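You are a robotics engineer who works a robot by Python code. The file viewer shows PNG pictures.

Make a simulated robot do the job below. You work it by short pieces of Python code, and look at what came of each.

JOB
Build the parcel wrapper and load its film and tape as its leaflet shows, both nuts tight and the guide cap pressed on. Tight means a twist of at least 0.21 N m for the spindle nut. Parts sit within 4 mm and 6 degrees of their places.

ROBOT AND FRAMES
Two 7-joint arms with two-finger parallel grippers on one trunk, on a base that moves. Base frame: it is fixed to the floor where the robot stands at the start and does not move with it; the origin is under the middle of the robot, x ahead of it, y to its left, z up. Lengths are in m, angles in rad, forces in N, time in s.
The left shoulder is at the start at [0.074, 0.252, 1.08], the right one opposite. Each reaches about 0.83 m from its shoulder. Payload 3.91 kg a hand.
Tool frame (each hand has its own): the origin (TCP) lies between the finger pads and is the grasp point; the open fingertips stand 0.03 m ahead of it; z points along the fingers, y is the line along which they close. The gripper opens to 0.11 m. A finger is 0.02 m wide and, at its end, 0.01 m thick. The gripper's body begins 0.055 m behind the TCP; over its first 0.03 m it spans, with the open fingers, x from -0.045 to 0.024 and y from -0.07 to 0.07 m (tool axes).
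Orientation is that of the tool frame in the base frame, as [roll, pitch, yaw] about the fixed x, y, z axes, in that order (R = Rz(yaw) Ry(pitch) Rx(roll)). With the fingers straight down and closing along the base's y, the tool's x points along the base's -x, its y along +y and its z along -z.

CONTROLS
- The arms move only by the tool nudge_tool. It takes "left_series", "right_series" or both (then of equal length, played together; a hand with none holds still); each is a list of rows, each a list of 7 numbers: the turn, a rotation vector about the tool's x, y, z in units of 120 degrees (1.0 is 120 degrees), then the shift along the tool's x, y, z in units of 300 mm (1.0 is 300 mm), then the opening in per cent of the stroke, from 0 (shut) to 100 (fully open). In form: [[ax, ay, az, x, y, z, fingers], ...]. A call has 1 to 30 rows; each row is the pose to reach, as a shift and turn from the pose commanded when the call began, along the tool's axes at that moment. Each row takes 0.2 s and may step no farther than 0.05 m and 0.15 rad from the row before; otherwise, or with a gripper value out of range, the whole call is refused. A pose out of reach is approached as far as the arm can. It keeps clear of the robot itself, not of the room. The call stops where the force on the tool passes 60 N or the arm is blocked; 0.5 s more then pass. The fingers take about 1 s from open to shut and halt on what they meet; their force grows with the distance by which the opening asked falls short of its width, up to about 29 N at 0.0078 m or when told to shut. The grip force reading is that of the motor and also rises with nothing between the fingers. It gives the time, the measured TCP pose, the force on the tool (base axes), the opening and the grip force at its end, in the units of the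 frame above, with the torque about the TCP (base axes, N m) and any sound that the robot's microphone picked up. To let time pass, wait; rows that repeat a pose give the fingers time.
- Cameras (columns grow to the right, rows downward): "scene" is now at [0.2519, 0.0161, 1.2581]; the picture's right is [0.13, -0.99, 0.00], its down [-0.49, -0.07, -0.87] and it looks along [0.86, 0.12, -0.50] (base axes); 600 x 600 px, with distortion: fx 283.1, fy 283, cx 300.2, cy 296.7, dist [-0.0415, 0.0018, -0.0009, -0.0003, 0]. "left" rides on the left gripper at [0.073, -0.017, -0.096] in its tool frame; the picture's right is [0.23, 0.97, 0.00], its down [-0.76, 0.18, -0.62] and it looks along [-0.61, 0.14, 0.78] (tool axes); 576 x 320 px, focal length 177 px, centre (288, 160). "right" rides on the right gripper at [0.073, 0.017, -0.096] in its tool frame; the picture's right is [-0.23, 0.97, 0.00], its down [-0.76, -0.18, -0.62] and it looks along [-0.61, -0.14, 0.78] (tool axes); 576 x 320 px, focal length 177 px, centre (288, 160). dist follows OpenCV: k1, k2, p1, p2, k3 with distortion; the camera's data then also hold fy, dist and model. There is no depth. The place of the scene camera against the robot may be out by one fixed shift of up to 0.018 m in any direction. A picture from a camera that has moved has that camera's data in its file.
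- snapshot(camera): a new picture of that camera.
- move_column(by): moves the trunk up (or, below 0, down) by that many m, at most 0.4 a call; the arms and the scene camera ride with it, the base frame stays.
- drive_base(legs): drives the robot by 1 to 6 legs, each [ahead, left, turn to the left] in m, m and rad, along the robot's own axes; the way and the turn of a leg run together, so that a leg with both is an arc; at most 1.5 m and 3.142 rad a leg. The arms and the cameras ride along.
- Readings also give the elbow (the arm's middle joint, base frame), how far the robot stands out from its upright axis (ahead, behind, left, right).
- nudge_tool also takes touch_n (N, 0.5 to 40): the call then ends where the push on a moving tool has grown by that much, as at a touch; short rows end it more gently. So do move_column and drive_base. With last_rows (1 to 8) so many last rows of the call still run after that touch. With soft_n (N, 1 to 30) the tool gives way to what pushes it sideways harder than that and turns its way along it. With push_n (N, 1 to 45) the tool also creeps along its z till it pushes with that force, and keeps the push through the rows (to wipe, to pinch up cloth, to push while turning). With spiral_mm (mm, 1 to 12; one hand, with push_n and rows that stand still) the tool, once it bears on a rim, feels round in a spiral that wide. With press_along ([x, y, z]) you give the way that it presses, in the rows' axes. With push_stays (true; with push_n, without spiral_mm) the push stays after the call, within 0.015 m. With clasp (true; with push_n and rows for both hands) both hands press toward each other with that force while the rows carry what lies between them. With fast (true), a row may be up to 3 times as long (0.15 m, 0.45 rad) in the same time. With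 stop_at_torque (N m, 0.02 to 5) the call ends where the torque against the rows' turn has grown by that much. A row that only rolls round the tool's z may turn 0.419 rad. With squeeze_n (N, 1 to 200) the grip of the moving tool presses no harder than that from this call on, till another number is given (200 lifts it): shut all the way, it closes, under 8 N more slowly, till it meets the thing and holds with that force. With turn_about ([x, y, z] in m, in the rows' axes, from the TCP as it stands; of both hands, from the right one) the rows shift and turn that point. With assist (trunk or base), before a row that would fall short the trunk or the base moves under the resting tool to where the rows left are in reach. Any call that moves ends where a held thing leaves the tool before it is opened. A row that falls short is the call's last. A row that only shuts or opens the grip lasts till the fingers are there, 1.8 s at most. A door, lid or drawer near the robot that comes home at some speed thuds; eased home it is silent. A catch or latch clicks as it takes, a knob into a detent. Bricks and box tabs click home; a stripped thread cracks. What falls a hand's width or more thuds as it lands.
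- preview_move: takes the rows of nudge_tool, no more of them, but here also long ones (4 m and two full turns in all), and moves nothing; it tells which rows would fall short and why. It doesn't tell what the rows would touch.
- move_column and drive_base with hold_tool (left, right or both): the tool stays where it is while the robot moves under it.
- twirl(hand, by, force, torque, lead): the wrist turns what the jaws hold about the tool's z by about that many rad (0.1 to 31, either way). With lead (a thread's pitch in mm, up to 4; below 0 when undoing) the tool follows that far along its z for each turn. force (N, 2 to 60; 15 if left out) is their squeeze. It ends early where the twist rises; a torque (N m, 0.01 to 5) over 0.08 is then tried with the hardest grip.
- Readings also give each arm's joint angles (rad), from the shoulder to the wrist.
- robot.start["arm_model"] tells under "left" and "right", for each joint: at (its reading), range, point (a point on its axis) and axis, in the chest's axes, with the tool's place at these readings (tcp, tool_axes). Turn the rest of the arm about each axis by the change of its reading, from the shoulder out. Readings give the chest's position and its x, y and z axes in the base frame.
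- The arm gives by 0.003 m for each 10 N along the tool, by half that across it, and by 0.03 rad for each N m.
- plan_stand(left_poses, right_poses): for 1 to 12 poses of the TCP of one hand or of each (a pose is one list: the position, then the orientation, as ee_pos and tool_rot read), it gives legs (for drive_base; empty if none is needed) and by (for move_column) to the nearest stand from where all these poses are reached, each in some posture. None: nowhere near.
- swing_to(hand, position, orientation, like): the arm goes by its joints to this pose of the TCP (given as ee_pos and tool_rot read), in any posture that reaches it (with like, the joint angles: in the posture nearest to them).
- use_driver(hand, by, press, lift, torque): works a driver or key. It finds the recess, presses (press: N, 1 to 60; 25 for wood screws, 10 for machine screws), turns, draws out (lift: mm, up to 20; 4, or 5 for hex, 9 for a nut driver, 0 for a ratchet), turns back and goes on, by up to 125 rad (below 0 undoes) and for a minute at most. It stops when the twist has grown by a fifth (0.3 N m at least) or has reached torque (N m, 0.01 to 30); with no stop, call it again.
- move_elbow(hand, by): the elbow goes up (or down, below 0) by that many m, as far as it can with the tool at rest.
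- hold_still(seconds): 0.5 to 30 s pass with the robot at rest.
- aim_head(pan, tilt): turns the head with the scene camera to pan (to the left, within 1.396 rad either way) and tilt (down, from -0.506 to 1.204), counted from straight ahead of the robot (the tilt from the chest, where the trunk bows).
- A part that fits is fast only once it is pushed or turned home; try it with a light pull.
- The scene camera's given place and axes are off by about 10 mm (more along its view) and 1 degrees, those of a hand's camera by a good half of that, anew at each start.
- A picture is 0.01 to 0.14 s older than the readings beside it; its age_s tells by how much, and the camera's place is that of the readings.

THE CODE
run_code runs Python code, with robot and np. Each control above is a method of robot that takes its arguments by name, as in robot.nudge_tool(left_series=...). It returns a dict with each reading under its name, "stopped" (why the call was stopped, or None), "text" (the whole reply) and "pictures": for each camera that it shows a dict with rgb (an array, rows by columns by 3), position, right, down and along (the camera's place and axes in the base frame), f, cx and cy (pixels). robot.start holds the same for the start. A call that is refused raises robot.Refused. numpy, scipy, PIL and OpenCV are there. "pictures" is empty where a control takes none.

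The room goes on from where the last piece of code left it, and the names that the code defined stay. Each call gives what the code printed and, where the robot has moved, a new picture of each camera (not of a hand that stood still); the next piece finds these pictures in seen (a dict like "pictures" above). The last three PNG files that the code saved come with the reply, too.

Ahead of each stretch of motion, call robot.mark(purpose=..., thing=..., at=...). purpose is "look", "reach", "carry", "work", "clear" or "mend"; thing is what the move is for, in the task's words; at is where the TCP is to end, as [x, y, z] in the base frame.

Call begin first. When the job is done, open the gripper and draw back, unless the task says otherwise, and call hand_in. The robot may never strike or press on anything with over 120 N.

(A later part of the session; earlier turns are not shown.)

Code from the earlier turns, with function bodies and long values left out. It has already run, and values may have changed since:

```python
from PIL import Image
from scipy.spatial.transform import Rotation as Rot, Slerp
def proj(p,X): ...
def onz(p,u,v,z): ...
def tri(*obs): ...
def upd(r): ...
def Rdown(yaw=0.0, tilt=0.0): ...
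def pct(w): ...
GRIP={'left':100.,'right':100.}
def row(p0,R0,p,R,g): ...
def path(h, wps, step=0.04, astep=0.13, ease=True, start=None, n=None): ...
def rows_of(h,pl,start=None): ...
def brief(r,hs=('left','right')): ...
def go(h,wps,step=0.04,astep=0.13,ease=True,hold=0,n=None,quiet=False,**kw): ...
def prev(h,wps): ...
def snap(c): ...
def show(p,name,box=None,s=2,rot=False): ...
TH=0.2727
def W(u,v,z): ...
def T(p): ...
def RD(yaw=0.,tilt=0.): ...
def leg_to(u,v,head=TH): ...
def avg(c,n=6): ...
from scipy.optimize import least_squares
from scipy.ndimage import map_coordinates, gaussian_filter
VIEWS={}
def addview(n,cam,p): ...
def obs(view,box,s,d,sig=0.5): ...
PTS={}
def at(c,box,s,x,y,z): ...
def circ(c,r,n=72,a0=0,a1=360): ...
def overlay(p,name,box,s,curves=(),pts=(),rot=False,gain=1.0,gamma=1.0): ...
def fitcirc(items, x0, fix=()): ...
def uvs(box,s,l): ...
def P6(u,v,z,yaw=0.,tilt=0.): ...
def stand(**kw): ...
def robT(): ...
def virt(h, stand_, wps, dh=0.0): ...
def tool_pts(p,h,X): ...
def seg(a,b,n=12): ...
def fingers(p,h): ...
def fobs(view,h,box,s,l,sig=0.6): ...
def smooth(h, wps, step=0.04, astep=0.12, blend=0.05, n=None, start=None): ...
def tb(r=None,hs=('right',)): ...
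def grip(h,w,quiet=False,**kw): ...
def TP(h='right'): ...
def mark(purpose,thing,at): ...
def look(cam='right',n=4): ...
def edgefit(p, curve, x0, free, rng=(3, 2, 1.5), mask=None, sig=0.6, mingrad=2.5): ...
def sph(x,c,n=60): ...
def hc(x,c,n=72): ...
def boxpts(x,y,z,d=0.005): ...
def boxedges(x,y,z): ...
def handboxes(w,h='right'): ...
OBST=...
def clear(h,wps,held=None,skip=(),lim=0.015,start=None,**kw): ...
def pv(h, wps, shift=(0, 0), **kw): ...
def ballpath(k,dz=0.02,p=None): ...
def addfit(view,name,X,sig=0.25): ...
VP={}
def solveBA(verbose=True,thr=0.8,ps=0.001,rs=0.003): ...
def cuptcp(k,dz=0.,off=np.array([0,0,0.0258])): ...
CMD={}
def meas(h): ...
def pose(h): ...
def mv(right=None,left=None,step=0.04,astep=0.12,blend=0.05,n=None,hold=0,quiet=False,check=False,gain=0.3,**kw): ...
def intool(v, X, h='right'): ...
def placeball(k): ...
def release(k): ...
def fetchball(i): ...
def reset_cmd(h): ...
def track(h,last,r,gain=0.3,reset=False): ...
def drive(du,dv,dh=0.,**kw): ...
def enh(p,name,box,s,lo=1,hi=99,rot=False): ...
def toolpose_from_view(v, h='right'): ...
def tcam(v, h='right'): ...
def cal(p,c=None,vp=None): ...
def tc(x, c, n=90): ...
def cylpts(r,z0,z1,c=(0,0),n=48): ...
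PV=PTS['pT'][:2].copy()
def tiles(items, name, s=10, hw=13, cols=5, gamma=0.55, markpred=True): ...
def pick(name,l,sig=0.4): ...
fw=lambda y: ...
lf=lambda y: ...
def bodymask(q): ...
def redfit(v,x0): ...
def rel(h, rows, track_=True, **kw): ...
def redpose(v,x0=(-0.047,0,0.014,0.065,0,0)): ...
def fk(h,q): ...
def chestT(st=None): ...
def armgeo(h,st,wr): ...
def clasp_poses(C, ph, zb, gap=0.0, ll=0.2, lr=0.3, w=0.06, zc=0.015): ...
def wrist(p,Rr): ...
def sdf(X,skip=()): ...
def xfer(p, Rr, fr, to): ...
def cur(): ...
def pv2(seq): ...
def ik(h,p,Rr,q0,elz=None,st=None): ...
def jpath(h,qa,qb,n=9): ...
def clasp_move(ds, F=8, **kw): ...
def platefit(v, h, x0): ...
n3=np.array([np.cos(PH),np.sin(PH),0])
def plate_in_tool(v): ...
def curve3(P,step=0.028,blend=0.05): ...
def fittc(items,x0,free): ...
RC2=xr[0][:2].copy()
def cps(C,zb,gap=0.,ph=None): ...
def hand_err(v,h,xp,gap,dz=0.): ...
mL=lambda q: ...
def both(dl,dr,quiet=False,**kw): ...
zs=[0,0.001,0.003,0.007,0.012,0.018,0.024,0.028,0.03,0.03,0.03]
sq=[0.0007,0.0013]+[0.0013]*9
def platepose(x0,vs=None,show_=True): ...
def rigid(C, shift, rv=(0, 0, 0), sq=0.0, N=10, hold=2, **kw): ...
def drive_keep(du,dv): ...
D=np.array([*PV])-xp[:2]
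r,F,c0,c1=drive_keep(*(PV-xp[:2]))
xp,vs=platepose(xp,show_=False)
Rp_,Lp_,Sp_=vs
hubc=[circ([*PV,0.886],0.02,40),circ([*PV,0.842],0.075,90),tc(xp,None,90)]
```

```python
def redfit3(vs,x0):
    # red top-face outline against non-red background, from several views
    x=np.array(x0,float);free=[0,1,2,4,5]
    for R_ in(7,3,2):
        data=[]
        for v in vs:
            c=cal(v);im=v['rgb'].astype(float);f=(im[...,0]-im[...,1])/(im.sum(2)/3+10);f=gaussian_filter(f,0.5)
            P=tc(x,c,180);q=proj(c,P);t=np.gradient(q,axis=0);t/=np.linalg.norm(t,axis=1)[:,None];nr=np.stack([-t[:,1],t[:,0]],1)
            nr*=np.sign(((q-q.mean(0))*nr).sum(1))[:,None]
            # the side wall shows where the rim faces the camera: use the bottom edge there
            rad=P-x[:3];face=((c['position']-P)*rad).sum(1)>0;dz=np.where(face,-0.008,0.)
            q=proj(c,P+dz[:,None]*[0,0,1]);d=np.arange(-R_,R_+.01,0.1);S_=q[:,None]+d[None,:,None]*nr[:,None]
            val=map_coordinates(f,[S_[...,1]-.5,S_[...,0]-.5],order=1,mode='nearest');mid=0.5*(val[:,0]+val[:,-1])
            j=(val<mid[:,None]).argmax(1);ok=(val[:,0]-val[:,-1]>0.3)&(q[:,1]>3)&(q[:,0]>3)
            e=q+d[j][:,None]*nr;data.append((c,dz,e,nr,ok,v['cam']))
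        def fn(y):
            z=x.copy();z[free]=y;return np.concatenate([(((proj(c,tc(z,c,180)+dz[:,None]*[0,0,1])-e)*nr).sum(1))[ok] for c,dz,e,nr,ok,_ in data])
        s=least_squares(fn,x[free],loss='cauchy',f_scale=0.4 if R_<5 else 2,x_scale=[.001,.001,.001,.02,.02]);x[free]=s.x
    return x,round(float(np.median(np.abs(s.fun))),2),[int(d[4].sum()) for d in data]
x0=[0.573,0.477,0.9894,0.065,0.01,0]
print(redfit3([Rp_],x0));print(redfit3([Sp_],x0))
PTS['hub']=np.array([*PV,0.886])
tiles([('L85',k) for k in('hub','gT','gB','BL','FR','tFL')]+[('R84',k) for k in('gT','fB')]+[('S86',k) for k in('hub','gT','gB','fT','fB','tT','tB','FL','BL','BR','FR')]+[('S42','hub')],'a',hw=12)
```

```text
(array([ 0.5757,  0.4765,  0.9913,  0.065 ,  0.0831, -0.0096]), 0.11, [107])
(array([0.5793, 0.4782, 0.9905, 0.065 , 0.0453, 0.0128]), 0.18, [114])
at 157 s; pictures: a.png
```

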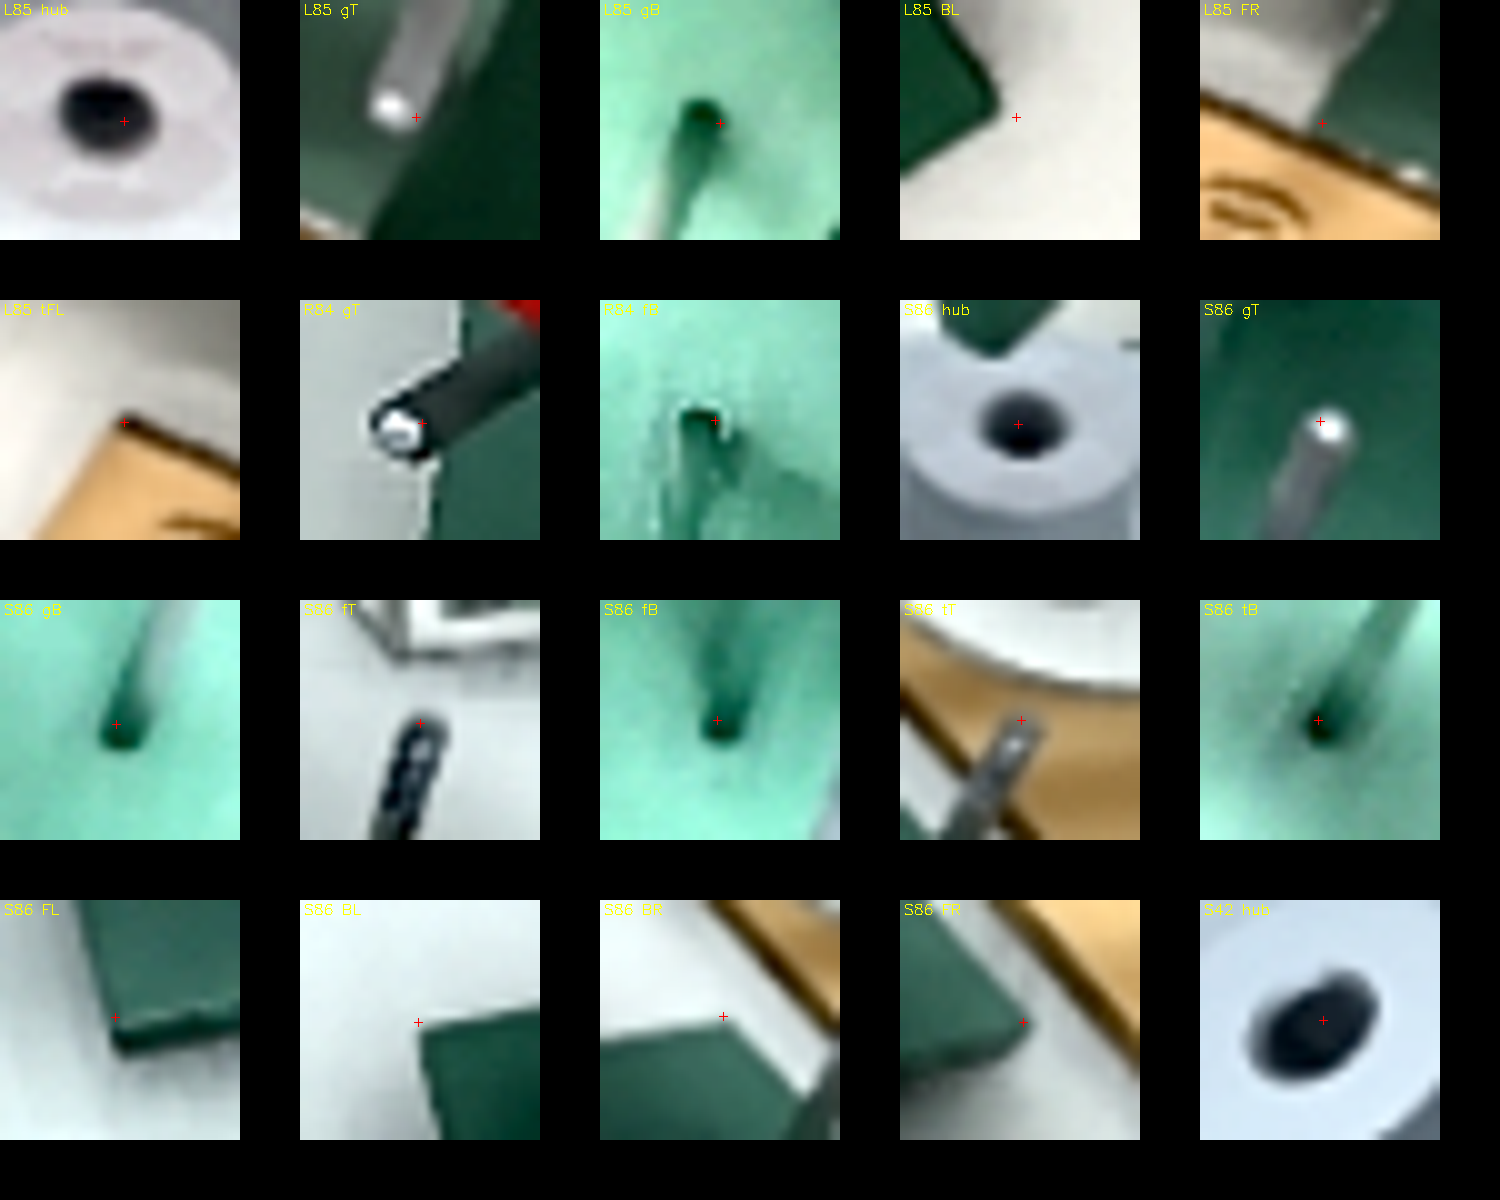

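```python
pick('a',[(108,117),(391,108),(701,118),(1002,104),(400,429),(700,426),(1023,424),(1329,428),(123,733),(425,731),(722,727),(1024,728),(1324,727),(112,1030),(417,1030),(730,1021),(1036,1026)],0.4)
import inspect
_solve_src=None
solveBA(verbose=('hub','pT'),ps=0.0013)
for n in('L85','R84','S86'): print(n,(VP[n]*1000).round(1))
mR=lambda q:bodymask(q)&((q[:,1]<122)|((q[:,0]>262)&(q[:,0]<322)))
def plate_tool(v,x0):
    return edgefit(tcam(v),tc,x0,[0,1,2,4,5],rng=(2,1.5,1.2),mask=mR)
v137=VIEWS['R78'];pt,Rt=toolpose_from_view(v137);zt=Rt.inv().apply(Rot.from_rotvec([0.01,-0.0035,0]).apply([0,0,-1]))
PIT=np.array([*Rt.inv().apply(np.array([0.7007,-0.0611,0.9894])-pt),0.065,-np.arcsin(zt[1]),np.arctan2(zt[0],zt[2])]);print(PIT)
for n in('R72','R75','R78','R81','R84'): print(n,plate_tool(VIEWS[n],PIT)[:3])
def plate_world(v,x):
    pt,Rt=toolpose_from_view(v);nz=-Rt.apply(Rot.from_rotvec([x[4],x[5],0]).apply([0,0,1]));return pt+Rt.apply(x[:3]),nz
x=plate_tool(Rp_,PIT)[0];print(plate_world(Rp_,x))
print(redfit3([Sp_],x0));print(redfit3([Lp_],x0))
```

```text
scene [ 0.0052 -0.0004 -0.0002  0.0105  0.0185  0.0186 -0.0042 -0.0075 -0.0073] [0.0059 0.0046 0.0049 0.0029 0.0021 0.0019 0.0045 0.0059 0.005 ]
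left [ 0.0016 -0.0042 -0.0004 -0.0001  0.001  -0.0096 -0.0015] [0.0004 0.0005 0.0007 0.0024 0.0018 0.0016 0.0028]
right [ 0.0001 -0.0002  0.002   0.011  -0.0042  0.0006 -0.0021] [0.0003 0.0004 0.0007 0.0023 0.0016 0.0014 0.0028]
hub [0.5805 0.4873 0.8864] [0.0018 0.0012 0.0022]
pT [0.5795 0.488  0.8621] [0.0006 0.0005 0.0008]
rms px 0.23149118457408774 cost 98.58947852493897
finger res [-0.2 -0.1  0.4  1.5 -0.4 -0.2 -0.2  1.  -0.   0.3  0.2 -1.7 -0.4 -0.4 -0.8  1.5  0.8 -1.   1.1  0.7 -0.6 -0.4]
  big ('L1', 'n2') [-0.8271  0.2264]
  big ('S1', 'tFL') [-0.3728  0.8147]
  big ('S62', 'FR') [-0.214  -1.2741]
L85 [ 2.2  0.4  0.4  1.  -1.7  1.3]
R84 [ 1.2  0.8 -0.5  1.7 -1.4  0.8]
S86 [ 0.8 -0.3 -0.4  0.3 -1.3  0.1]
[ 0.0657  0.0001  0.0273  0.065   0.0181 -0.2543]
R72 (array([ 0.0654,  0.0002,  0.0286,  0.065 ,  0.0247, -0.2635]), 0.1542198019735995, 41)
R75 (array([ 0.0655,  0.0013,  0.029 ,  0.065 ,  0.0575, -0.2773]), 0.09177460100563894, 41)
R78 (array([ 0.0658,  0.0005,  0.0274,  0.065 ,  0.0304, -0.2549]), 0.1698821709725081, 40)
R81 (array([ 0.0654,  0.0005,  0.0273,  0.065 ,  0.0322, -0.244 ]), 0.15093327481192348, 39)
R84 (array([ 0.065 ,  0.0002,  0.0271,  0.065 ,  0.0234, -0.2257]), 0.10457349626758894, 40)
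(array([0.5779, 0.4792, 0.9901]), array([ 0.0154, -0.0301,  0.9994]))
(array([0.5807, 0.478 , 0.9903, 0.065 , 0.0461, 0.0114]), 0.19, [114])
(array([ 0.5855,  0.4735,  0.9859,  0.065 ,  0.0698, -0.023 ]), 0.31, [109])
at 157 s; pictures: none, as the robot has not moved
```

```python
r,F=rigid([0.5785,0.4788,0.990],[0.0015,0.009,-0.068],(-0.033,-0.013,0),N=10)
vs=[look(),look('left'),look('scene')];Rq_,Lq_,Sq_=vs;print([v['name'] for v in vs])
x=plate_tool(Rq_,[0.065,0.0002,0.0271,0.065,0.0234,-0.2257]);print(x[:3],plate_world(Rq_,x[0]))
x0=[0.58,0.488,0.922,0.065,0,0]
print(redfit3([Sq_],x0));print(redfit3([Lq_],x0))
print('grey L',edgefit(Lq_,hc,[*PV,0.842,0.075],[0,1],mask=lambda q:q[:,1]<135,rng=(4,2,1.5))[:3])
hubc=[circ([*PV,0.886],0.02,40),circ([*PV,0.842],0.075,90),tc(np.array(x0),None,90),circ([*PV,0.842],0.02,40)]
lm=[PTS[k] for k in('gT','gB','fT','fB','tT','tB','FL','BL','BR','FR')]
overlay(Lq_,'a',(130,0,450,220),4.6,curves=hubc,pts=lm,gamma=0.55)
overlay(Rq_,'b',(0,0,576,260),2.6,curves=hubc,pts=lm,gamma=0.55)
overlay(Sq_,'c',(255,170,425,340),7,curves=hubc,pts=lm,gamma=0.6)
```

```text
t=159.0 stop=None
 right T[0.6118 0.4336 0.9343] rv[ 0.124  0.207 -0.95 ] F[  7.6 -11.2  -0.5] M[-0.15 -0.14  0.08] w 0.061 ff 2.0 elbow[0.38 0.23 1.07] q7 -1.504
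 left T[0.5365 0.5407 0.9329] rv[-0.136 -0.294 -0.95 ] F[-8.1 10.1 -0.5] M[ 0.14  0.15 -0.13] w 0.0608 ff 1.4 elbow[0.47 0.9  1.08] q7 -2.567
 * left_mean force: [-10.59, 8.78, -1.22]
 * right_mean force: [10.47, -8.31, -0.39]
squeeze L,R 13.8 13.4 Fz -1.2 -0.4
['R87', 'L88', 'S89']
(array([ 0.0648,  0.0003,  0.0281,  0.065 ,  0.0308, -0.2432]), 0.13291110682624216, 40) (array([0.5786, 0.489 , 0.9225]), array([0.0004, 0.0261, 0.9997]))
(array([0.5615, 0.4981, 0.941 , 0.065 , 0.0184, 0.0325]), 0.07, [91])
(array([0.5624, 0.4995, 0.9295, 0.065 , 0.1189, 0.0379]), 0.32, [85])
grey L (array([0.5771, 0.4904, 0.842 , 0.075 ]), 0.39274199893920175, 27)
at 159 s; pictures: scene, right, left, a.png, b.png, c.png
```

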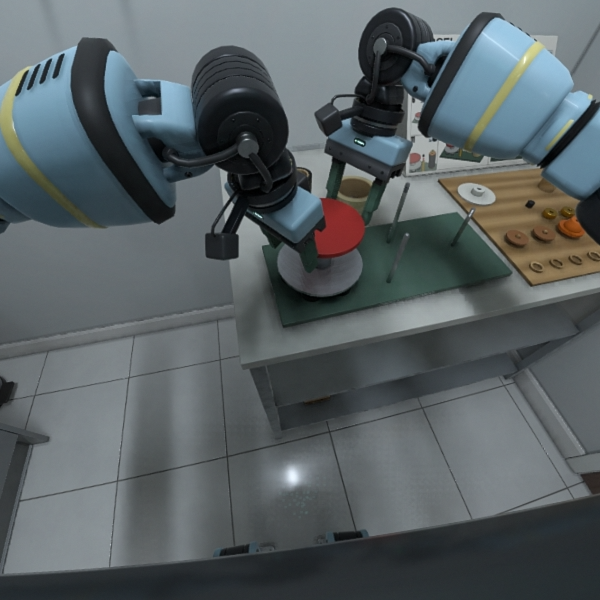

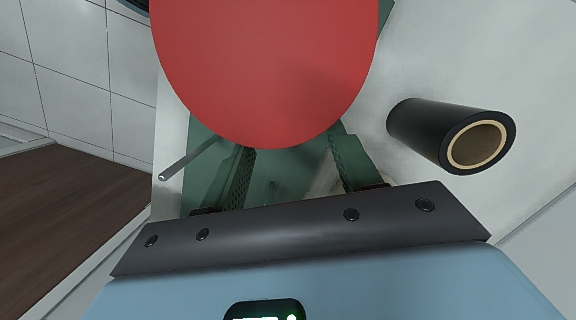

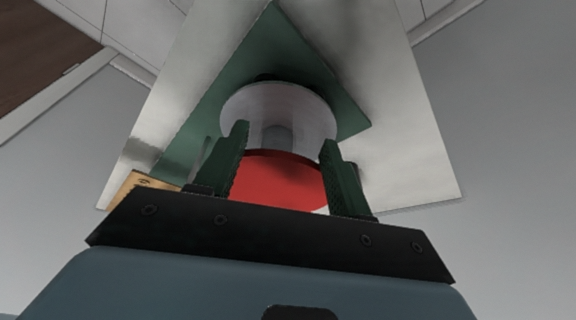

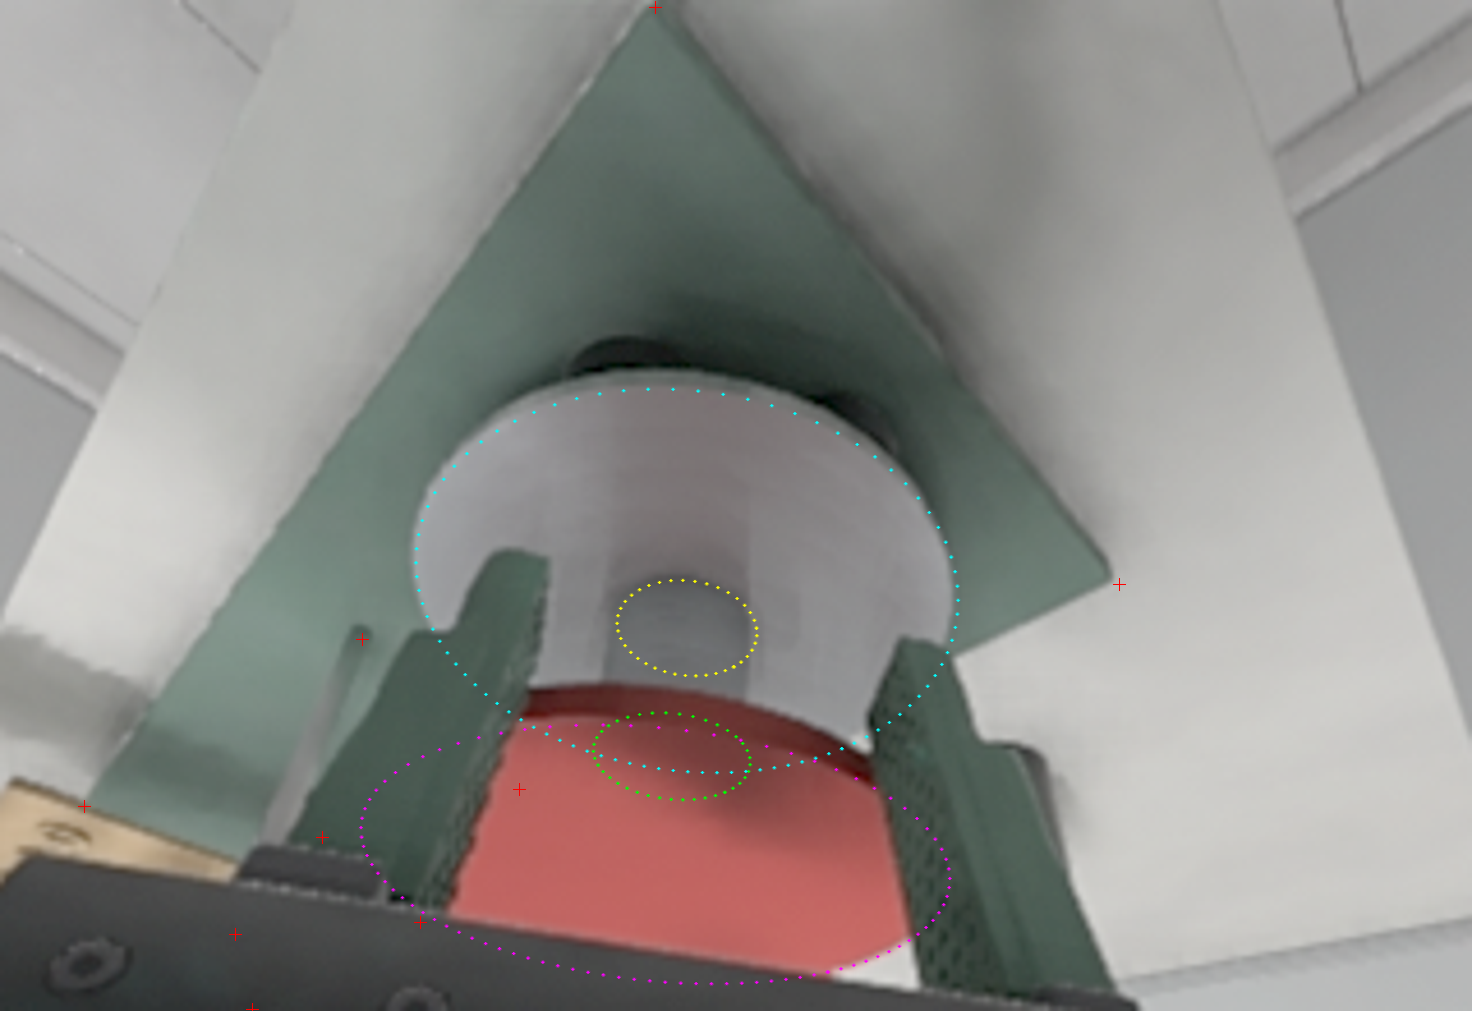

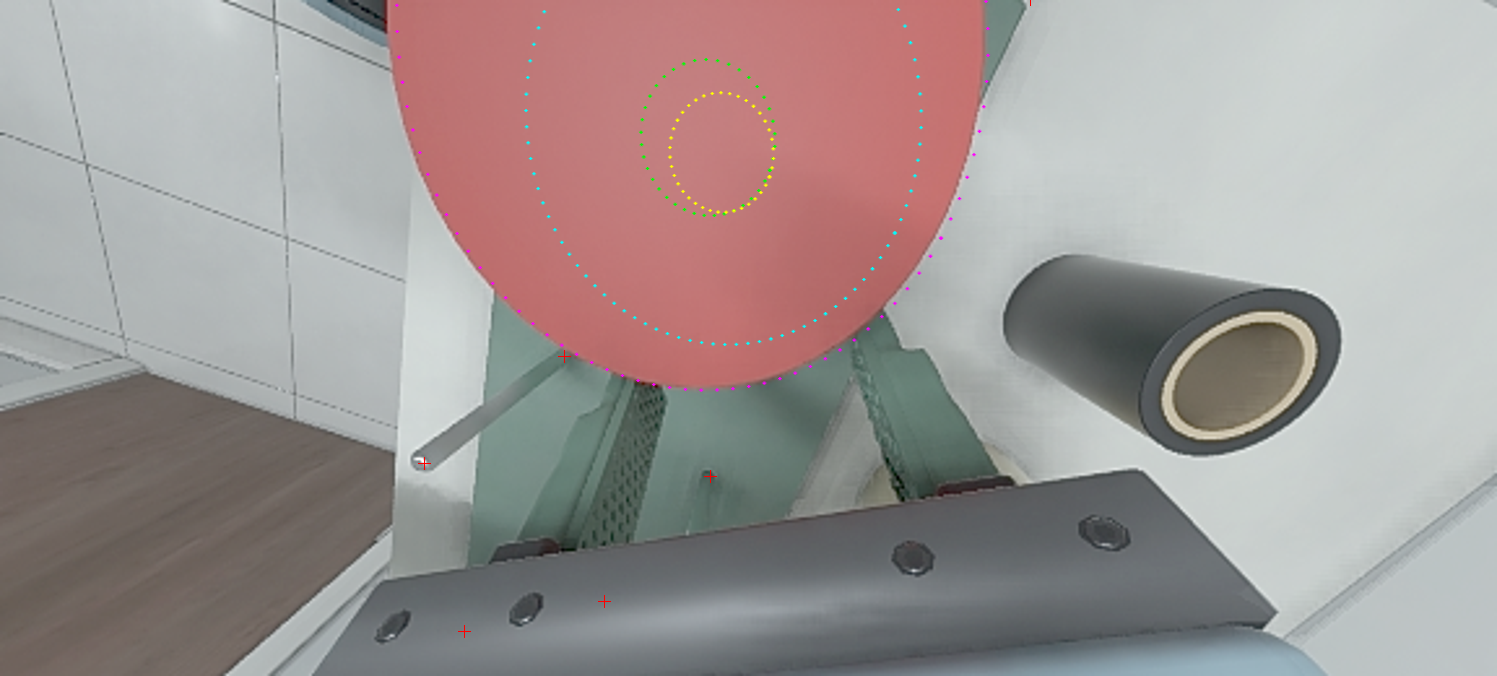

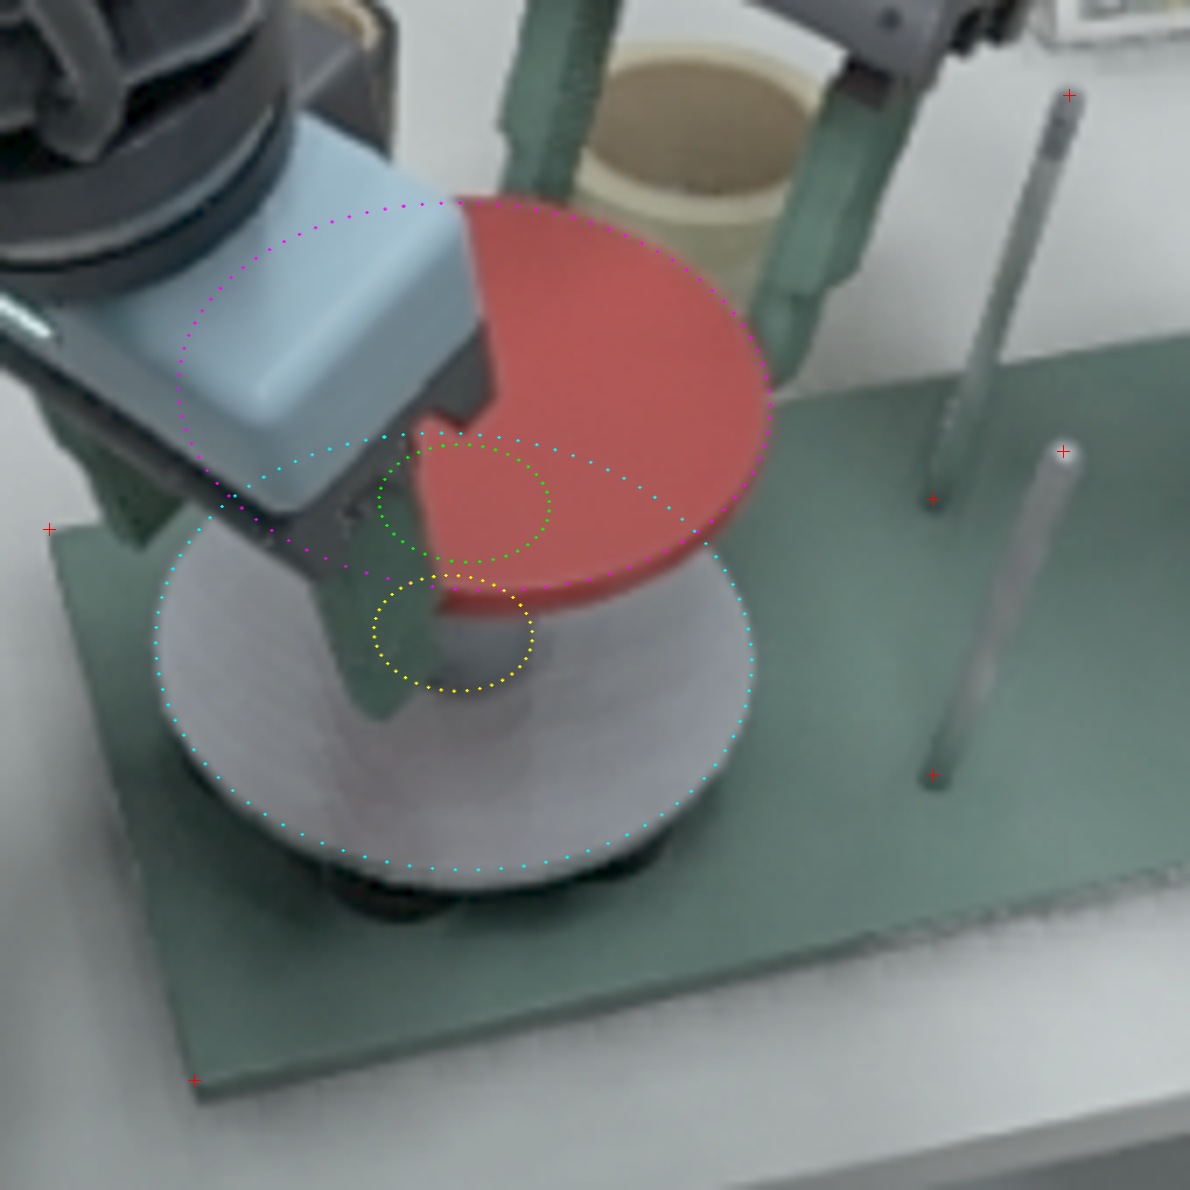

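```python
obs('L88',(130,0),4.6,dict(BL=(1114,579),gB=(358,637)),0.5)
obs('R87',(0,0),2.6,dict(gT=(420,460),fB=(707,476),BL=(1027,5)),0.5)
obs('S89',(255,170),7,dict(fT=(1071,101),gT=(1066,455),gB=(936,778),fB=(934,498),BL=(48,537),FL=(195,1087)),0.4)
# the grey disc's own centre as a landmark
gl=fitcirc([(Lq_,uvs((130,0),4.6,[(412,560),(430,480),(500,418),(600,388),(700,385),(800,408),(890,470),(945,550),(957,610)]))],[*PV,0.842,0.075],fix=(2,3));print(gl);addfit('L88','disc',gl[0][:3],0.3)
gs=fitcirc([(Sq_,uvs((255,170),7,[(156,640),(175,560),(165,710),(230,797),(340,855),(480,875),(600,855),(700,795),(755,680),(735,580)]))],[*PV,0.842,0.075],fix=(2,3));print(gs);addfit('S89','disc',gs[0][:3],0.3)
for n in('L85','S86','S42','R40'):
    x,res,n_,_=edgefit(VIEWS[n],hc,[*PV,0.842,0.075],[0,1,3],rng=(2.5,1.5));print(n,x,res);addfit(n,'disc',x[:3],0.5 if n[0]=='S' else 0.35)
obs('R40',(0,0),1,dict(FL=(423,4.6)),0.7)
solveBA(verbose=('hub','pT','disc'),ps=0.0013)
for n in('L88','R87','S89'): print(n,(VP[n]*1000).round(1))
eR=plate_tool(Rq_,[0.0648,0.0003,0.0281,0.065,0.03,-0.243])[3]
it=[(Sq_,uvs((255,170),7,[(462,197),(520,197),(600,218),(680,263),(745,335),(771,410),(755,480),(700,537),(620,575),(530,592),(445,592)])),(Lq_,uvs((130,0),4.6,[(527,716),(600,711),(700,718),(780,740),(865,780),(820,975),(870,957),(912,933)])),(Rq_,eR[::3])]
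xp,res=fittc(it,[0.58,0.488,0.922,0.065,0,0],[0,1,2,4,5]);print(xp,res)
tip=xp[:3]+Rot.from_rotvec([xp[4],xp[5],0]).apply([0,0,-0.025]);print('spigot tip',tip)
```

```text
(array([0.5778, 0.488 , 0.842 , 0.075 ]), 0.45567155843398555)
(array([0.5774, 0.488 , 0.842 , 0.075 ]), 0.4121777253693242)
L85 [0.5804 0.4872 0.842  0.0755] 0.1070422241747151
S86 [0.5796 0.4877 0.842  0.0753] 0.09689543573059559
S42 [0.5786 0.4883 0.842  0.0753] 0.09777354525512857
R40 [0.5779 0.4879 0.842  0.0746] 0.10541268005414904
scene [ 0.0049 -0.0006 -0.0003  0.0105  0.0187  0.0184 -0.004  -0.0077 -0.0076] [0.0058 0.0045 0.0049 0.0027 0.002  0.0018 0.0044 0.0058 0.005 ]
left [ 0.0017 -0.0041 -0.0005  0.0001  0.0011 -0.0101 -0.0012] [0.0004 0.0005 0.0007 0.0023 0.0018 0.0016 0.0028]
right [ 0.0001 -0.0001  0.0019  0.0118 -0.0043 -0.     -0.0019] [0.0003 0.0004 0.0006 0.0022 0.0015 0.0013 0.0027]
disc [0.5789 0.4883 0.8428] [0.0009 0.0007 0.0012]
hub [0.5801 0.4874 0.8862] [0.0017 0.0012 0.0022]
pT [0.5794 0.4878 0.8617] [0.0006 0.0005 0.0008]
rms px 0.23841065733552175 cost 110.80296281833184
finger res [-0.2 -0.1  0.4  1.5 -0.5 -0.1 -0.3  1.1  0.   0.3  0.2 -1.7 -0.4 -0.4 -0.9  1.5  0.9 -1.   1.1  0.8 -0.6 -0.4]
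  big ('L1', 'n2') [-0.8269  0.2151]
  big ('R40', 'FL') [0.996  1.0346]
  big ('S1', 'tFL') [-0.3638  0.8152]
  big ('S62', 'FR') [-0.2197 -1.2525]
L88 [ 0.7  0.4  0.8  0.5 -1.4  0.4]
R87 [0.6 0.3 0.7 1.2 0.3 4.6]
S89 [ 0.7 -0.1 -0.   0.8 -1.1 -1. ]
[ 0.5786  0.4893  0.9236  0.065  -0.0191 -0.0154] 0.4822911275397571
spigot tip [0.5789 0.4888 0.8986]
at 159 s; pictures: none, as the robot has not moved
```

```python
r,F=rigid(tip,[0.0004,-0.0008,-0.007],(0.015,0.012,0),N=3,hold=0)
z0=0.5*(TP()[2]+TP('left')[2])
r,F=rigid(tip,[0,0,-0.0255],N=10,hold=0,touch_n=3)
print('went down',z0-0.5*(T(meas('right')[0])[2]+T(meas('left')[0])[2]))
v=look();x=plate_tool(v,[0.0648,0.0003,0.0281,0.065,0.03,-0.243]);print(x[:3],plate_world(v,x[0]))
Sv=look('scene');overlay(Sv,'c',(255,170,425,340),6,curves=[circ([*PV,0.894],0.065,90)],gamma=0.6)
```

```text
t=160.1 stop=None
 right T[0.6126 0.4323 0.9261] rv[ 0.132  0.226 -0.949] F[  8.1 -11.3  -0.7] M[-0.24 -0.12  0.06] w 0.061 ff 1.7 elbow[0.38 0.24 1.07] q7 -1.524
 left T[0.5373 0.5393 0.9272] rv[-0.128 -0.276 -0.951] F[-8.2 11.1 -0.8] M[ 0.24  0.08 -0.17] w 0.0609 ff 2.3 elbow[0.47 0.89 1.08] q7 -2.576
squeeze L,R 13.8 13.9 Fz -0.8 -0.7
t=162.6 stop=stopped in row 10 (right hand): the force on the tool changed by as much as was asked; the commanded pose now lies on the row's line, as far along as the tool got
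 right T[0.6193 0.4288 0.9047] rv[ 0.125  0.213 -0.955] F[ 1.5 -2.1  0.3] M[-0.04 -0.02  0.02] w 0.0605 ff 0.3 elbow[0.38 0.24 1.06] q7 -1.538
 left T[0.5378 0.5454 0.9053] rv[-0.122 -0.261 -0.959] F[-1.1  1.1 -1.5] M[-0.01  0.   -0.01] w 0.0603 ff 0.1 elbow[0.46 0.89 1.07] q7 -2.569
squeeze L,R 1.6 2.6 Fz -1.5 0.3
went down 0.02161721258658289
(array([ 0.0659, -0.0007,  0.027 ,  0.065 ,  0.0015, -0.2471]), 0.11592468976693505, 41) (array([0.5783, 0.4866, 0.8943]), array([-0.0158,  0.0005,  0.9999]))
at 163 s; pictures: scene, right, left, c.png
```

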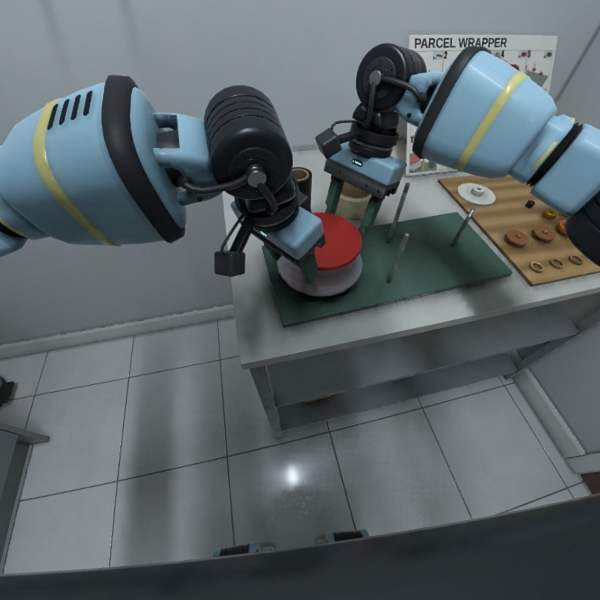

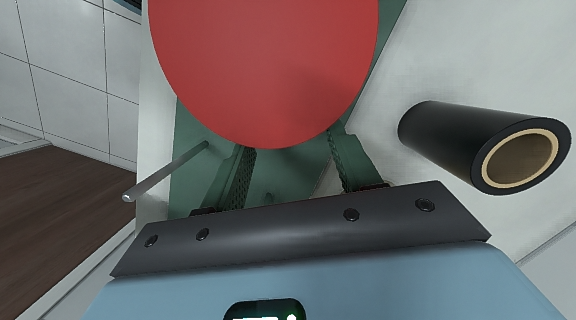

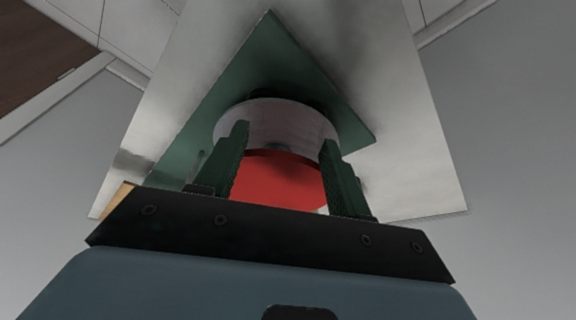

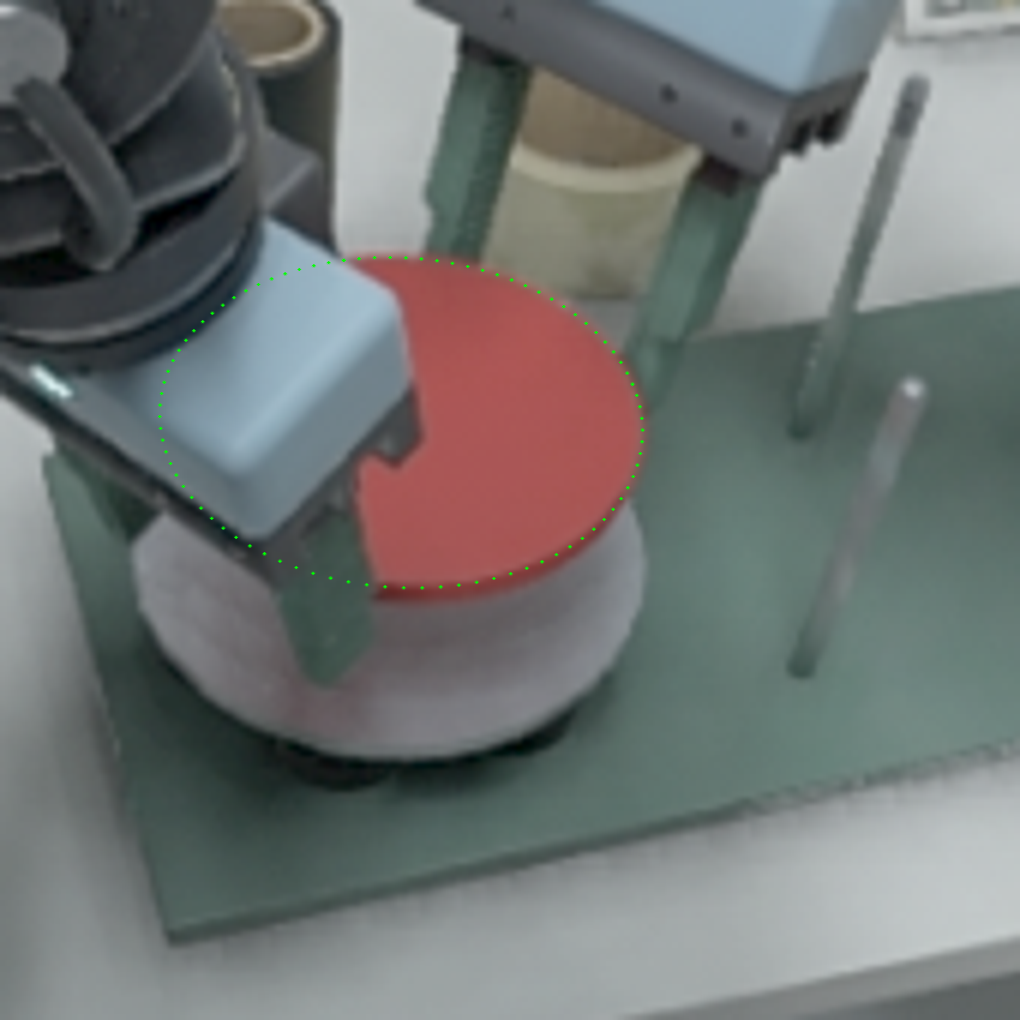

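```python
import inspect
print(OBST)
vs=look('scene');Image.fromarray(vs['rgb'].astype(np.uint8)).resize((1200,1200),Image.BICUBIC).save('s.png')
```

```text
{'guide': (0.5303, 0.3698, 0.005, 0.81, 0.922), 'filmsp': (0.6276, 0.33, 0.004, 0.81, 0.942), 'tapesp': (0.5932, 0.2025, 0.004, 0.81, 0.9), 'filmroll': (0.752, 0.481, 0.029, 0.8, 0.905), 'taperoll': (0.757, 0.351, 0.051, 0.8, 0.85), 'yellow': (0.5945, -0.353, 0.011, 0.8, 0.908), 'blue': (0.5437, -0.2766, 0.043, 0.8, 0.825), 'blue2': (0.5437, -0.2766, 0.016, 0.8, 0.858), 'cA': (0.5827, -0.0853, 0.027, 0.8, 0.839), 'cB': (0.5828, -0.1673, 0.027, 0.8, 0.839), 'tt': (np.float64(0.5796543148524295), np.float64(0.48789841495547204), 0.076, 0.81, 0.843), 'hub': (np.float64(0.5796543148524295), np.float64(0.48789841495547204), 0.0205, 0.81, 0.887), 'red': (np.float64(0.7005850109209025), np.float64(-0.05846614073373445), 0.065, 0.8, 0.83), 'stand': (0.743, -0.165, 0.021, 0.8, 0.836), 'white': (0.7476, 0.0435, 0.046, 0.8, 0.808), 'white2': (0.7476, 0.0435, 0.016, 0.8, 0.824), 'n1': (0.6393, -0.0808, 0.016, 0.8, 0.821), 'n2': (0.6368, -0.1307, 0.016, 0.8, 0.821)}
at 163 s; pictures: s.png
```

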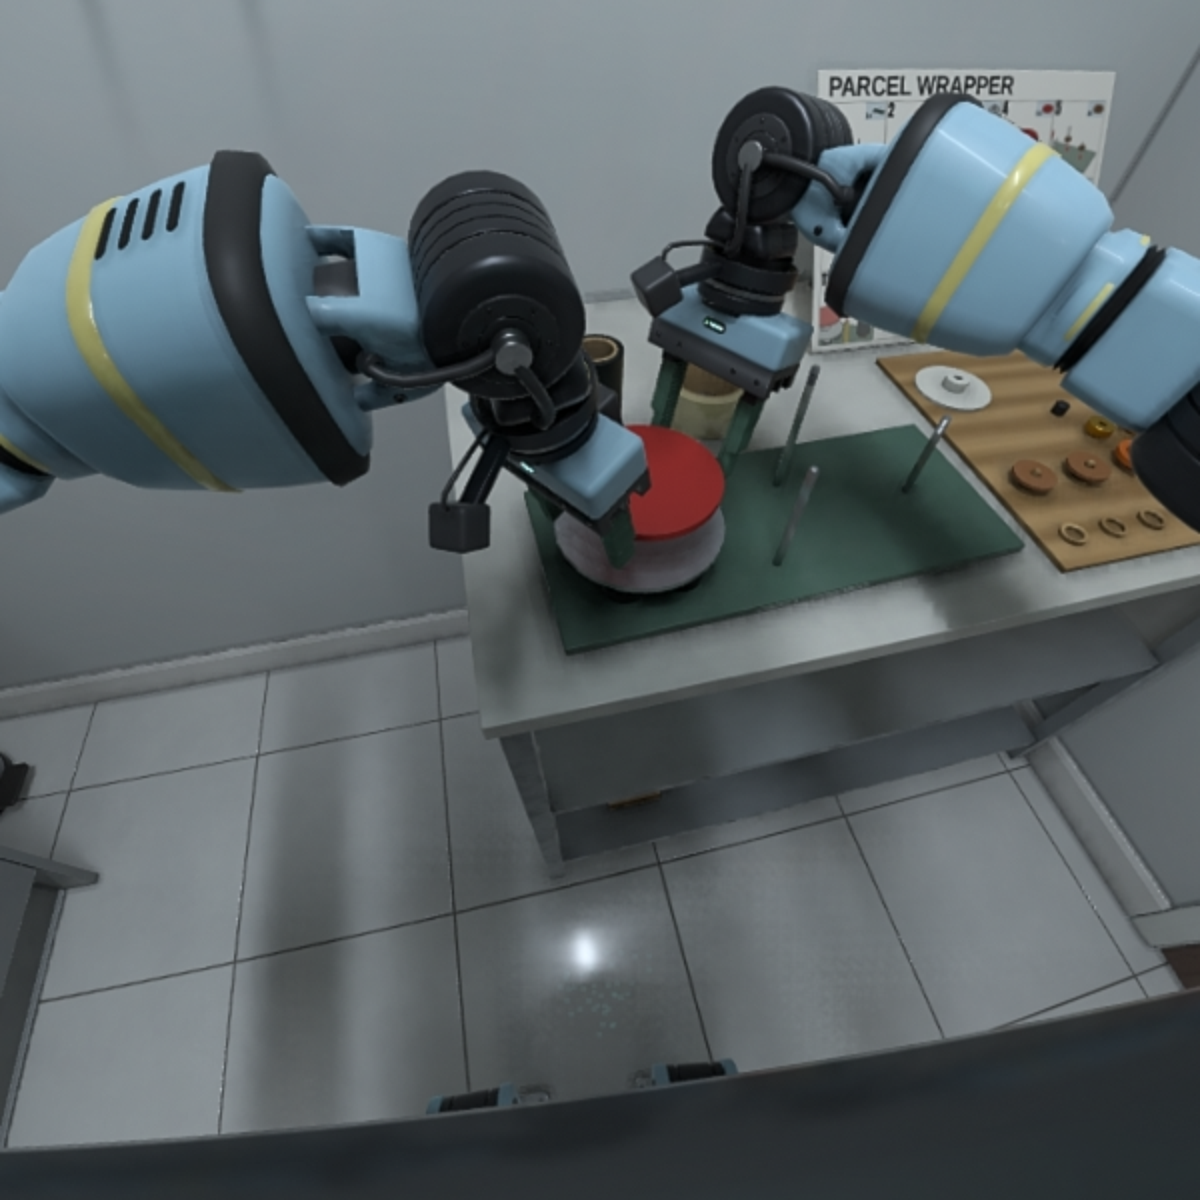

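```python
import os,glob
print(os.getcwd(),sorted(glob.glob('*.png'),key=os.path.getmtime))
for n,v in VIEWS.items():
    print(n,v['cam'],T(v['position']).round(2),T(v['along']).round(2))
print({k:v.round(4) for k,v in PTS.items()})
```

```text
/workdir/runs/start0 ['s_scene.png', 's_right.png', 's_left.png', 'a.png', 'b.png', 'c.png', 's.png']
S1 scene [0.26 0.2  1.23] [ 0.75 -0.06 -0.66]
R1 right [ 0.33 -0.04  1.12] [ 0.61 -0.14 -0.78]
L0 left [0.33 0.16 1.18] [ 0.62 -0.03 -0.78]
L1 left [0.29 0.46 1.18] [ 0.61  0.14 -0.78]
R0 right [ 0.22 -0.06  1.21] [ 0.55 -0.3  -0.78]
S0 scene [ 0.25 -0.05  1.26] [ 0.86 -0.12 -0.5 ]
S2 scene [0.37 0.35 1.21] [ 0.58 -0.05 -0.81]
R2 right [0.46 0.1  1.12] [ 0.61 -0.14 -0.78]
L2 left [0.42 0.6  1.18] [ 0.61  0.14 -0.78]
R3 right [0.43 0.08 0.98] [ 0.61 -0.14 -0.78]
L4 left [0.38 0.78 1.17] [ 0.6  -0.17 -0.78]
R5 right [0.43 0.08 0.94] [ 0.6  -0.14 -0.78]
S6 scene [0.37 0.35 1.21] [ 0.58 -0.05 -0.81]
R7 right [0.54 0.47 0.96] [ 0.67  0.38 -0.64]
R8 right [0.54 0.47 0.94] [ 0.66  0.38 -0.65]
R9 right [0.54 0.47 0.94] [ 0.66  0.38 -0.65]
R10 right [0.44 0.03 0.94] [ 0.6  -0.14 -0.78]
R11 right [0.44 0.03 0.94] [ 0.6  -0.14 -0.78]
R12 right [0.48 0.51 0.93] [ 0.76  0.25 -0.61]
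R13 right [0.48 0.51 0.93] [ 0.76  0.25 -0.61]
R14 right [ 0.43 -0.02  0.94] [ 0.61 -0.14 -0.78]
R15 right [ 0.43 -0.02  0.94] [ 0.61 -0.14 -0.78]
R16 right [0.56 0.44 0.95] [ 0.59  0.19 -0.78]
R17 right [0.56 0.44 0.95] [ 0.59  0.19 -0.78]
R18 right [ 0.43 -0.07  0.94] [ 0.6  -0.14 -0.78]
R19 right [ 0.43 -0.07  0.94] [ 0.6  -0.14 -0.78]
R20 right [0.46 0.49 0.95] [ 0.59  0.2  -0.78]
R21 right [0.46 0.49 0.95] [ 0.59  0.2  -0.78]
R22 right [ 0.43 -0.12  0.97] [ 0.61 -0.15 -0.78]
R23 right [ 0.44 -0.12  0.94] [ 0.61 -0.15 -0.78]
R24 right [ 0.44 -0.12  0.94] [ 0.61 -0.15 -0.78]
R25 right [0.46 0.44 0.95] [ 0.59  0.2  -0.78]
R26 right [0.46 0.44 0.95] [ 0.59  0.2  -0.78]
R27 right [ 0.44 -0.17  0.97] [ 0.61 -0.14 -0.78]
R28 right [ 0.44 -0.17  0.94] [ 0.61 -0.14 -0.78]
R29 right [ 0.44 -0.17  0.94] [ 0.61 -0.14 -0.78]
R30 right [0.51 0.42 0.95] [ 0.59  0.2  -0.79]
R31 right [0.51 0.42 0.95] [ 0.59  0.2  -0.79]
R32 right [ 0.54 -0.06  1.03] [ 0.5  -0.36 -0.78]
S33 scene [0.37 0.35 1.22] [ 0.58 -0.05 -0.81]
R34 right [ 0.57 -0.08  1.03] [ 0.5  -0.36 -0.78]
R35 right [ 0.66 -0.26  1.  ] [ 0.43 -0.46 -0.78]
S36 scene [0.4  0.33 1.22] [ 0.58 -0.05 -0.81]
R37 right [ 0.65 -0.26  0.95] [ 0.43 -0.45 -0.78]
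R38 right [0.51 0.48 1.02] [ 0.62  0.11 -0.78]
S39 scene [0.4  0.33 1.21] [ 0.58 -0.05 -0.81]
R40 right [0.51 0.48 0.98] [ 0.62  0.11 -0.78]
R41 right [ 0.64 -0.1   0.99] [ 0.51 -0.37 -0.78]
S42 scene [0.4  0.33 1.21] [ 0.58 -0.05 -0.81]
R43 right [ 0.64 -0.1   0.95] [ 0.51 -0.37 -0.78]
R44 right [ 0.64 -0.1   0.95] [ 0.51 -0.37 -0.78]
R45 right [ 0.64 -0.1   0.95] [ 0.5  -0.37 -0.78]
R46 right [ 0.64 -0.1   0.96] [ 0.5  -0.37 -0.78]
R47 right [ 0.64 -0.1   0.95] [ 0.5  -0.37 -0.78]
L48 left [0.41 0.76 1.17] [ 0.6  -0.16 -0.78]
S49 scene [0.4  0.33 1.21] [ 0.58 -0.05 -0.81]
L50 left [0.64 0.26 1.1 ] [ 0.6  -0.46 -0.65]
R51 right [ 0.76 -0.17  1.13] [ 0.09 -0.37 -0.93]
L52 left [ 0.6  -0.02  1.1 ] [ 0.55 -0.53 -0.64]
R53 right [ 0.77 -0.17  1.  ] [ 0.16 -0.47 -0.87]
L54 left [ 0.62 -0.02  0.95] [ 0.6  -0.6  -0.53]
R55 right [ 0.77 -0.17  0.96] [ 0.16 -0.47 -0.87]
L56 left [ 0.63 -0.03  0.91] [ 0.6  -0.61 -0.53]
R57 right [ 0.76 -0.16  0.96] [ 0.17 -0.48 -0.86]
R58 right [ 0.76 -0.16  0.98] [ 0.17 -0.48 -0.86]
L59 left [ 0.63 -0.04  0.93] [ 0.59 -0.6  -0.53]
R60 right [0.59 0.21 1.12] [ 0.16 -0.48 -0.86]
L61 left [0.49 0.29 1.07] [ 0.6  -0.6  -0.53]
S62 scene [0.38 0.07 1.21] [ 0.57 -0.11 -0.81]
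L63 left [0.49 0.29 1.07] [ 0.6  -0.6  -0.53]
R64 right [0.59 0.21 1.12] [ 0.16 -0.48 -0.86]
R65 right [ 0.73 -0.08  0.98] [ 0.11 -0.4  -0.91]
L66 left [0.59 0.08 0.94] [ 0.58 -0.59 -0.57]
R67 right [ 0.73 -0.07  0.95] [ 0.11 -0.41 -0.91]
L68 left [0.59 0.07 0.91] [ 0.58 -0.58 -0.57]
R69 right [ 0.73 -0.07  0.95] [ 0.12 -0.41 -0.9 ]
L70 left [0.59 0.07 0.91] [ 0.57 -0.58 -0.58]
S71 scene [0.38 0.07 1.21] [ 0.57 -0.11 -0.81]
R72 right [ 0.73 -0.07  0.98] [ 0.12 -0.41 -0.9 ]
L73 left [0.59 0.07 0.94] [ 0.57 -0.58 -0.58]
S74 scene [0.38 0.07 1.21] [ 0.57 -0.11 -0.81]
R75 right [ 0.73 -0.07  1.04] [ 0.12 -0.39 -0.91]
L76 left [0.59 0.06 1.  ] [ 0.58 -0.56 -0.59]
S77 scene [0.38 0.07 1.21] [ 0.57 -0.11 -0.81]
R78 right [ 0.73 -0.07  1.11] [ 0.12 -0.38 -0.92]
L79 left [0.59 0.06 1.08] [ 0.58 -0.56 -0.59]
S80 scene [0.38 0.07 1.21] [ 0.57 -0.11 -0.81]
R81 right [0.71 0.01 1.11] [ 0.12 -0.38 -0.91]
L82 left [0.57 0.14 1.08] [ 0.58 -0.56 -0.59]
S83 scene [0.36 0.15 1.21] [ 0.57 -0.11 -0.81]
R84 right [0.6  0.47 1.11] [ 0.12 -0.38 -0.91]
L85 left [0.46 0.6  1.08] [ 0.58 -0.56 -0.59]
S86 scene [0.25 0.61 1.21] [ 0.57 -0.11 -0.81]
R87 right [0.6  0.48 1.05] [ 0.13 -0.42 -0.9 ]
L88 left [0.47 0.62 1.  ] [ 0.58 -0.58 -0.57]
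S89 scene [0.25 0.61 1.21] [ 0.57 -0.11 -0.81]
R90 right [0.6  0.48 1.02] [ 0.13 -0.41 -0.91]
S91 scene [0.25 0.61 1.21] [ 0.57 -0.11 -0.81]
S92 scene [0.25 0.61 1.21] [ 0.57 -0.11 -0.81]
{'BL': array([0.6693, 0.5816, 0.8116]), 'BR': array([0.6899, 0.1338, 0.8111]), 'FL': array([0.4818, 0.5726, 0.8114]), 'FR': array([0.5024, 0.1251, 0.8102]), 'b1': array([0.5048, 0.0639, 0.8193]), 'b2': array([0.5052, 0.0139, 0.8191]), 'b3': array([ 0.5055, -0.0358,  0.8193]), 'b4': array([ 0.5065, -0.0865,  0.8186]), 'b5': array([ 0.5073, -0.1371,  0.8181]), 'b6': array([ 0.5078, -0.187 ,  0.8182]), 'bl': array([ 0.5425, -0.2761,  0.8569]), 'cA': array([ 0.5818, -0.0847,  0.8395]), 'cB': array([ 0.5819, -0.1665,  0.8393]), 'fB': array([0.6273, 0.3299, 0.8139]), 'gB': array([0.5302, 0.3706, 0.814 ]), 'gT': array([0.5299, 0.3706, 0.9233]), 'n1': array([ 0.6391, -0.0806,  0.8203]), 'n2': array([ 0.6367, -0.1305,  0.8203]), 'pT': array([0.5794, 0.4878, 0.8617]), 'tB': array([0.5933, 0.2032, 0.8131]), 'tFL': array([0.4705, 0.098 , 0.8024]), 'tFR': array([ 0.4758, -0.3993,  0.805 ]), 'tT': array([0.5922, 0.2032, 0.9016]), 'w1': array([0.5804, 0.0595, 0.8231]), 'w2': array([ 0.5811, -0.0103,  0.8234]), 'wh': array([0.7465, 0.0378, 0.8228]), 'fT': array([0.6269, 0.3299, 0.9431]), 'gr': array([ 0.7014, -0.3079,  0.8602]), 'k1': array([0.5817, 0.4362, 0.8125]), 'k2': array([0.625 , 0.4641, 0.8135]), 'k3': array([0.6226, 0.5155, 0.814 ]), 'k4': array([0.5772, 0.5398, 0.8122]), 'k5': array([0.5329, 0.5117, 0.8133]), 'k6': array([0.5352, 0.4598, 0.8134]), 'tBL': array([0.8279, 0.1018, 0.8055]), 'yT': array([ 0.5941, -0.356 ,  0.9053]), 'kb4': array([0.5765, 0.5399, 0.8247]), 'kb5': array([0.5339, 0.512 , 0.8247]), 'wh2': array([0.7478, 0.0435, 0.8236]), 'hub': array([0.5801, 0.4874, 0.8862]), 'disc':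 array([0.5789, 0.4883, 0.8428])}
at 163 s; pictures: none, as the robot has not moved
```

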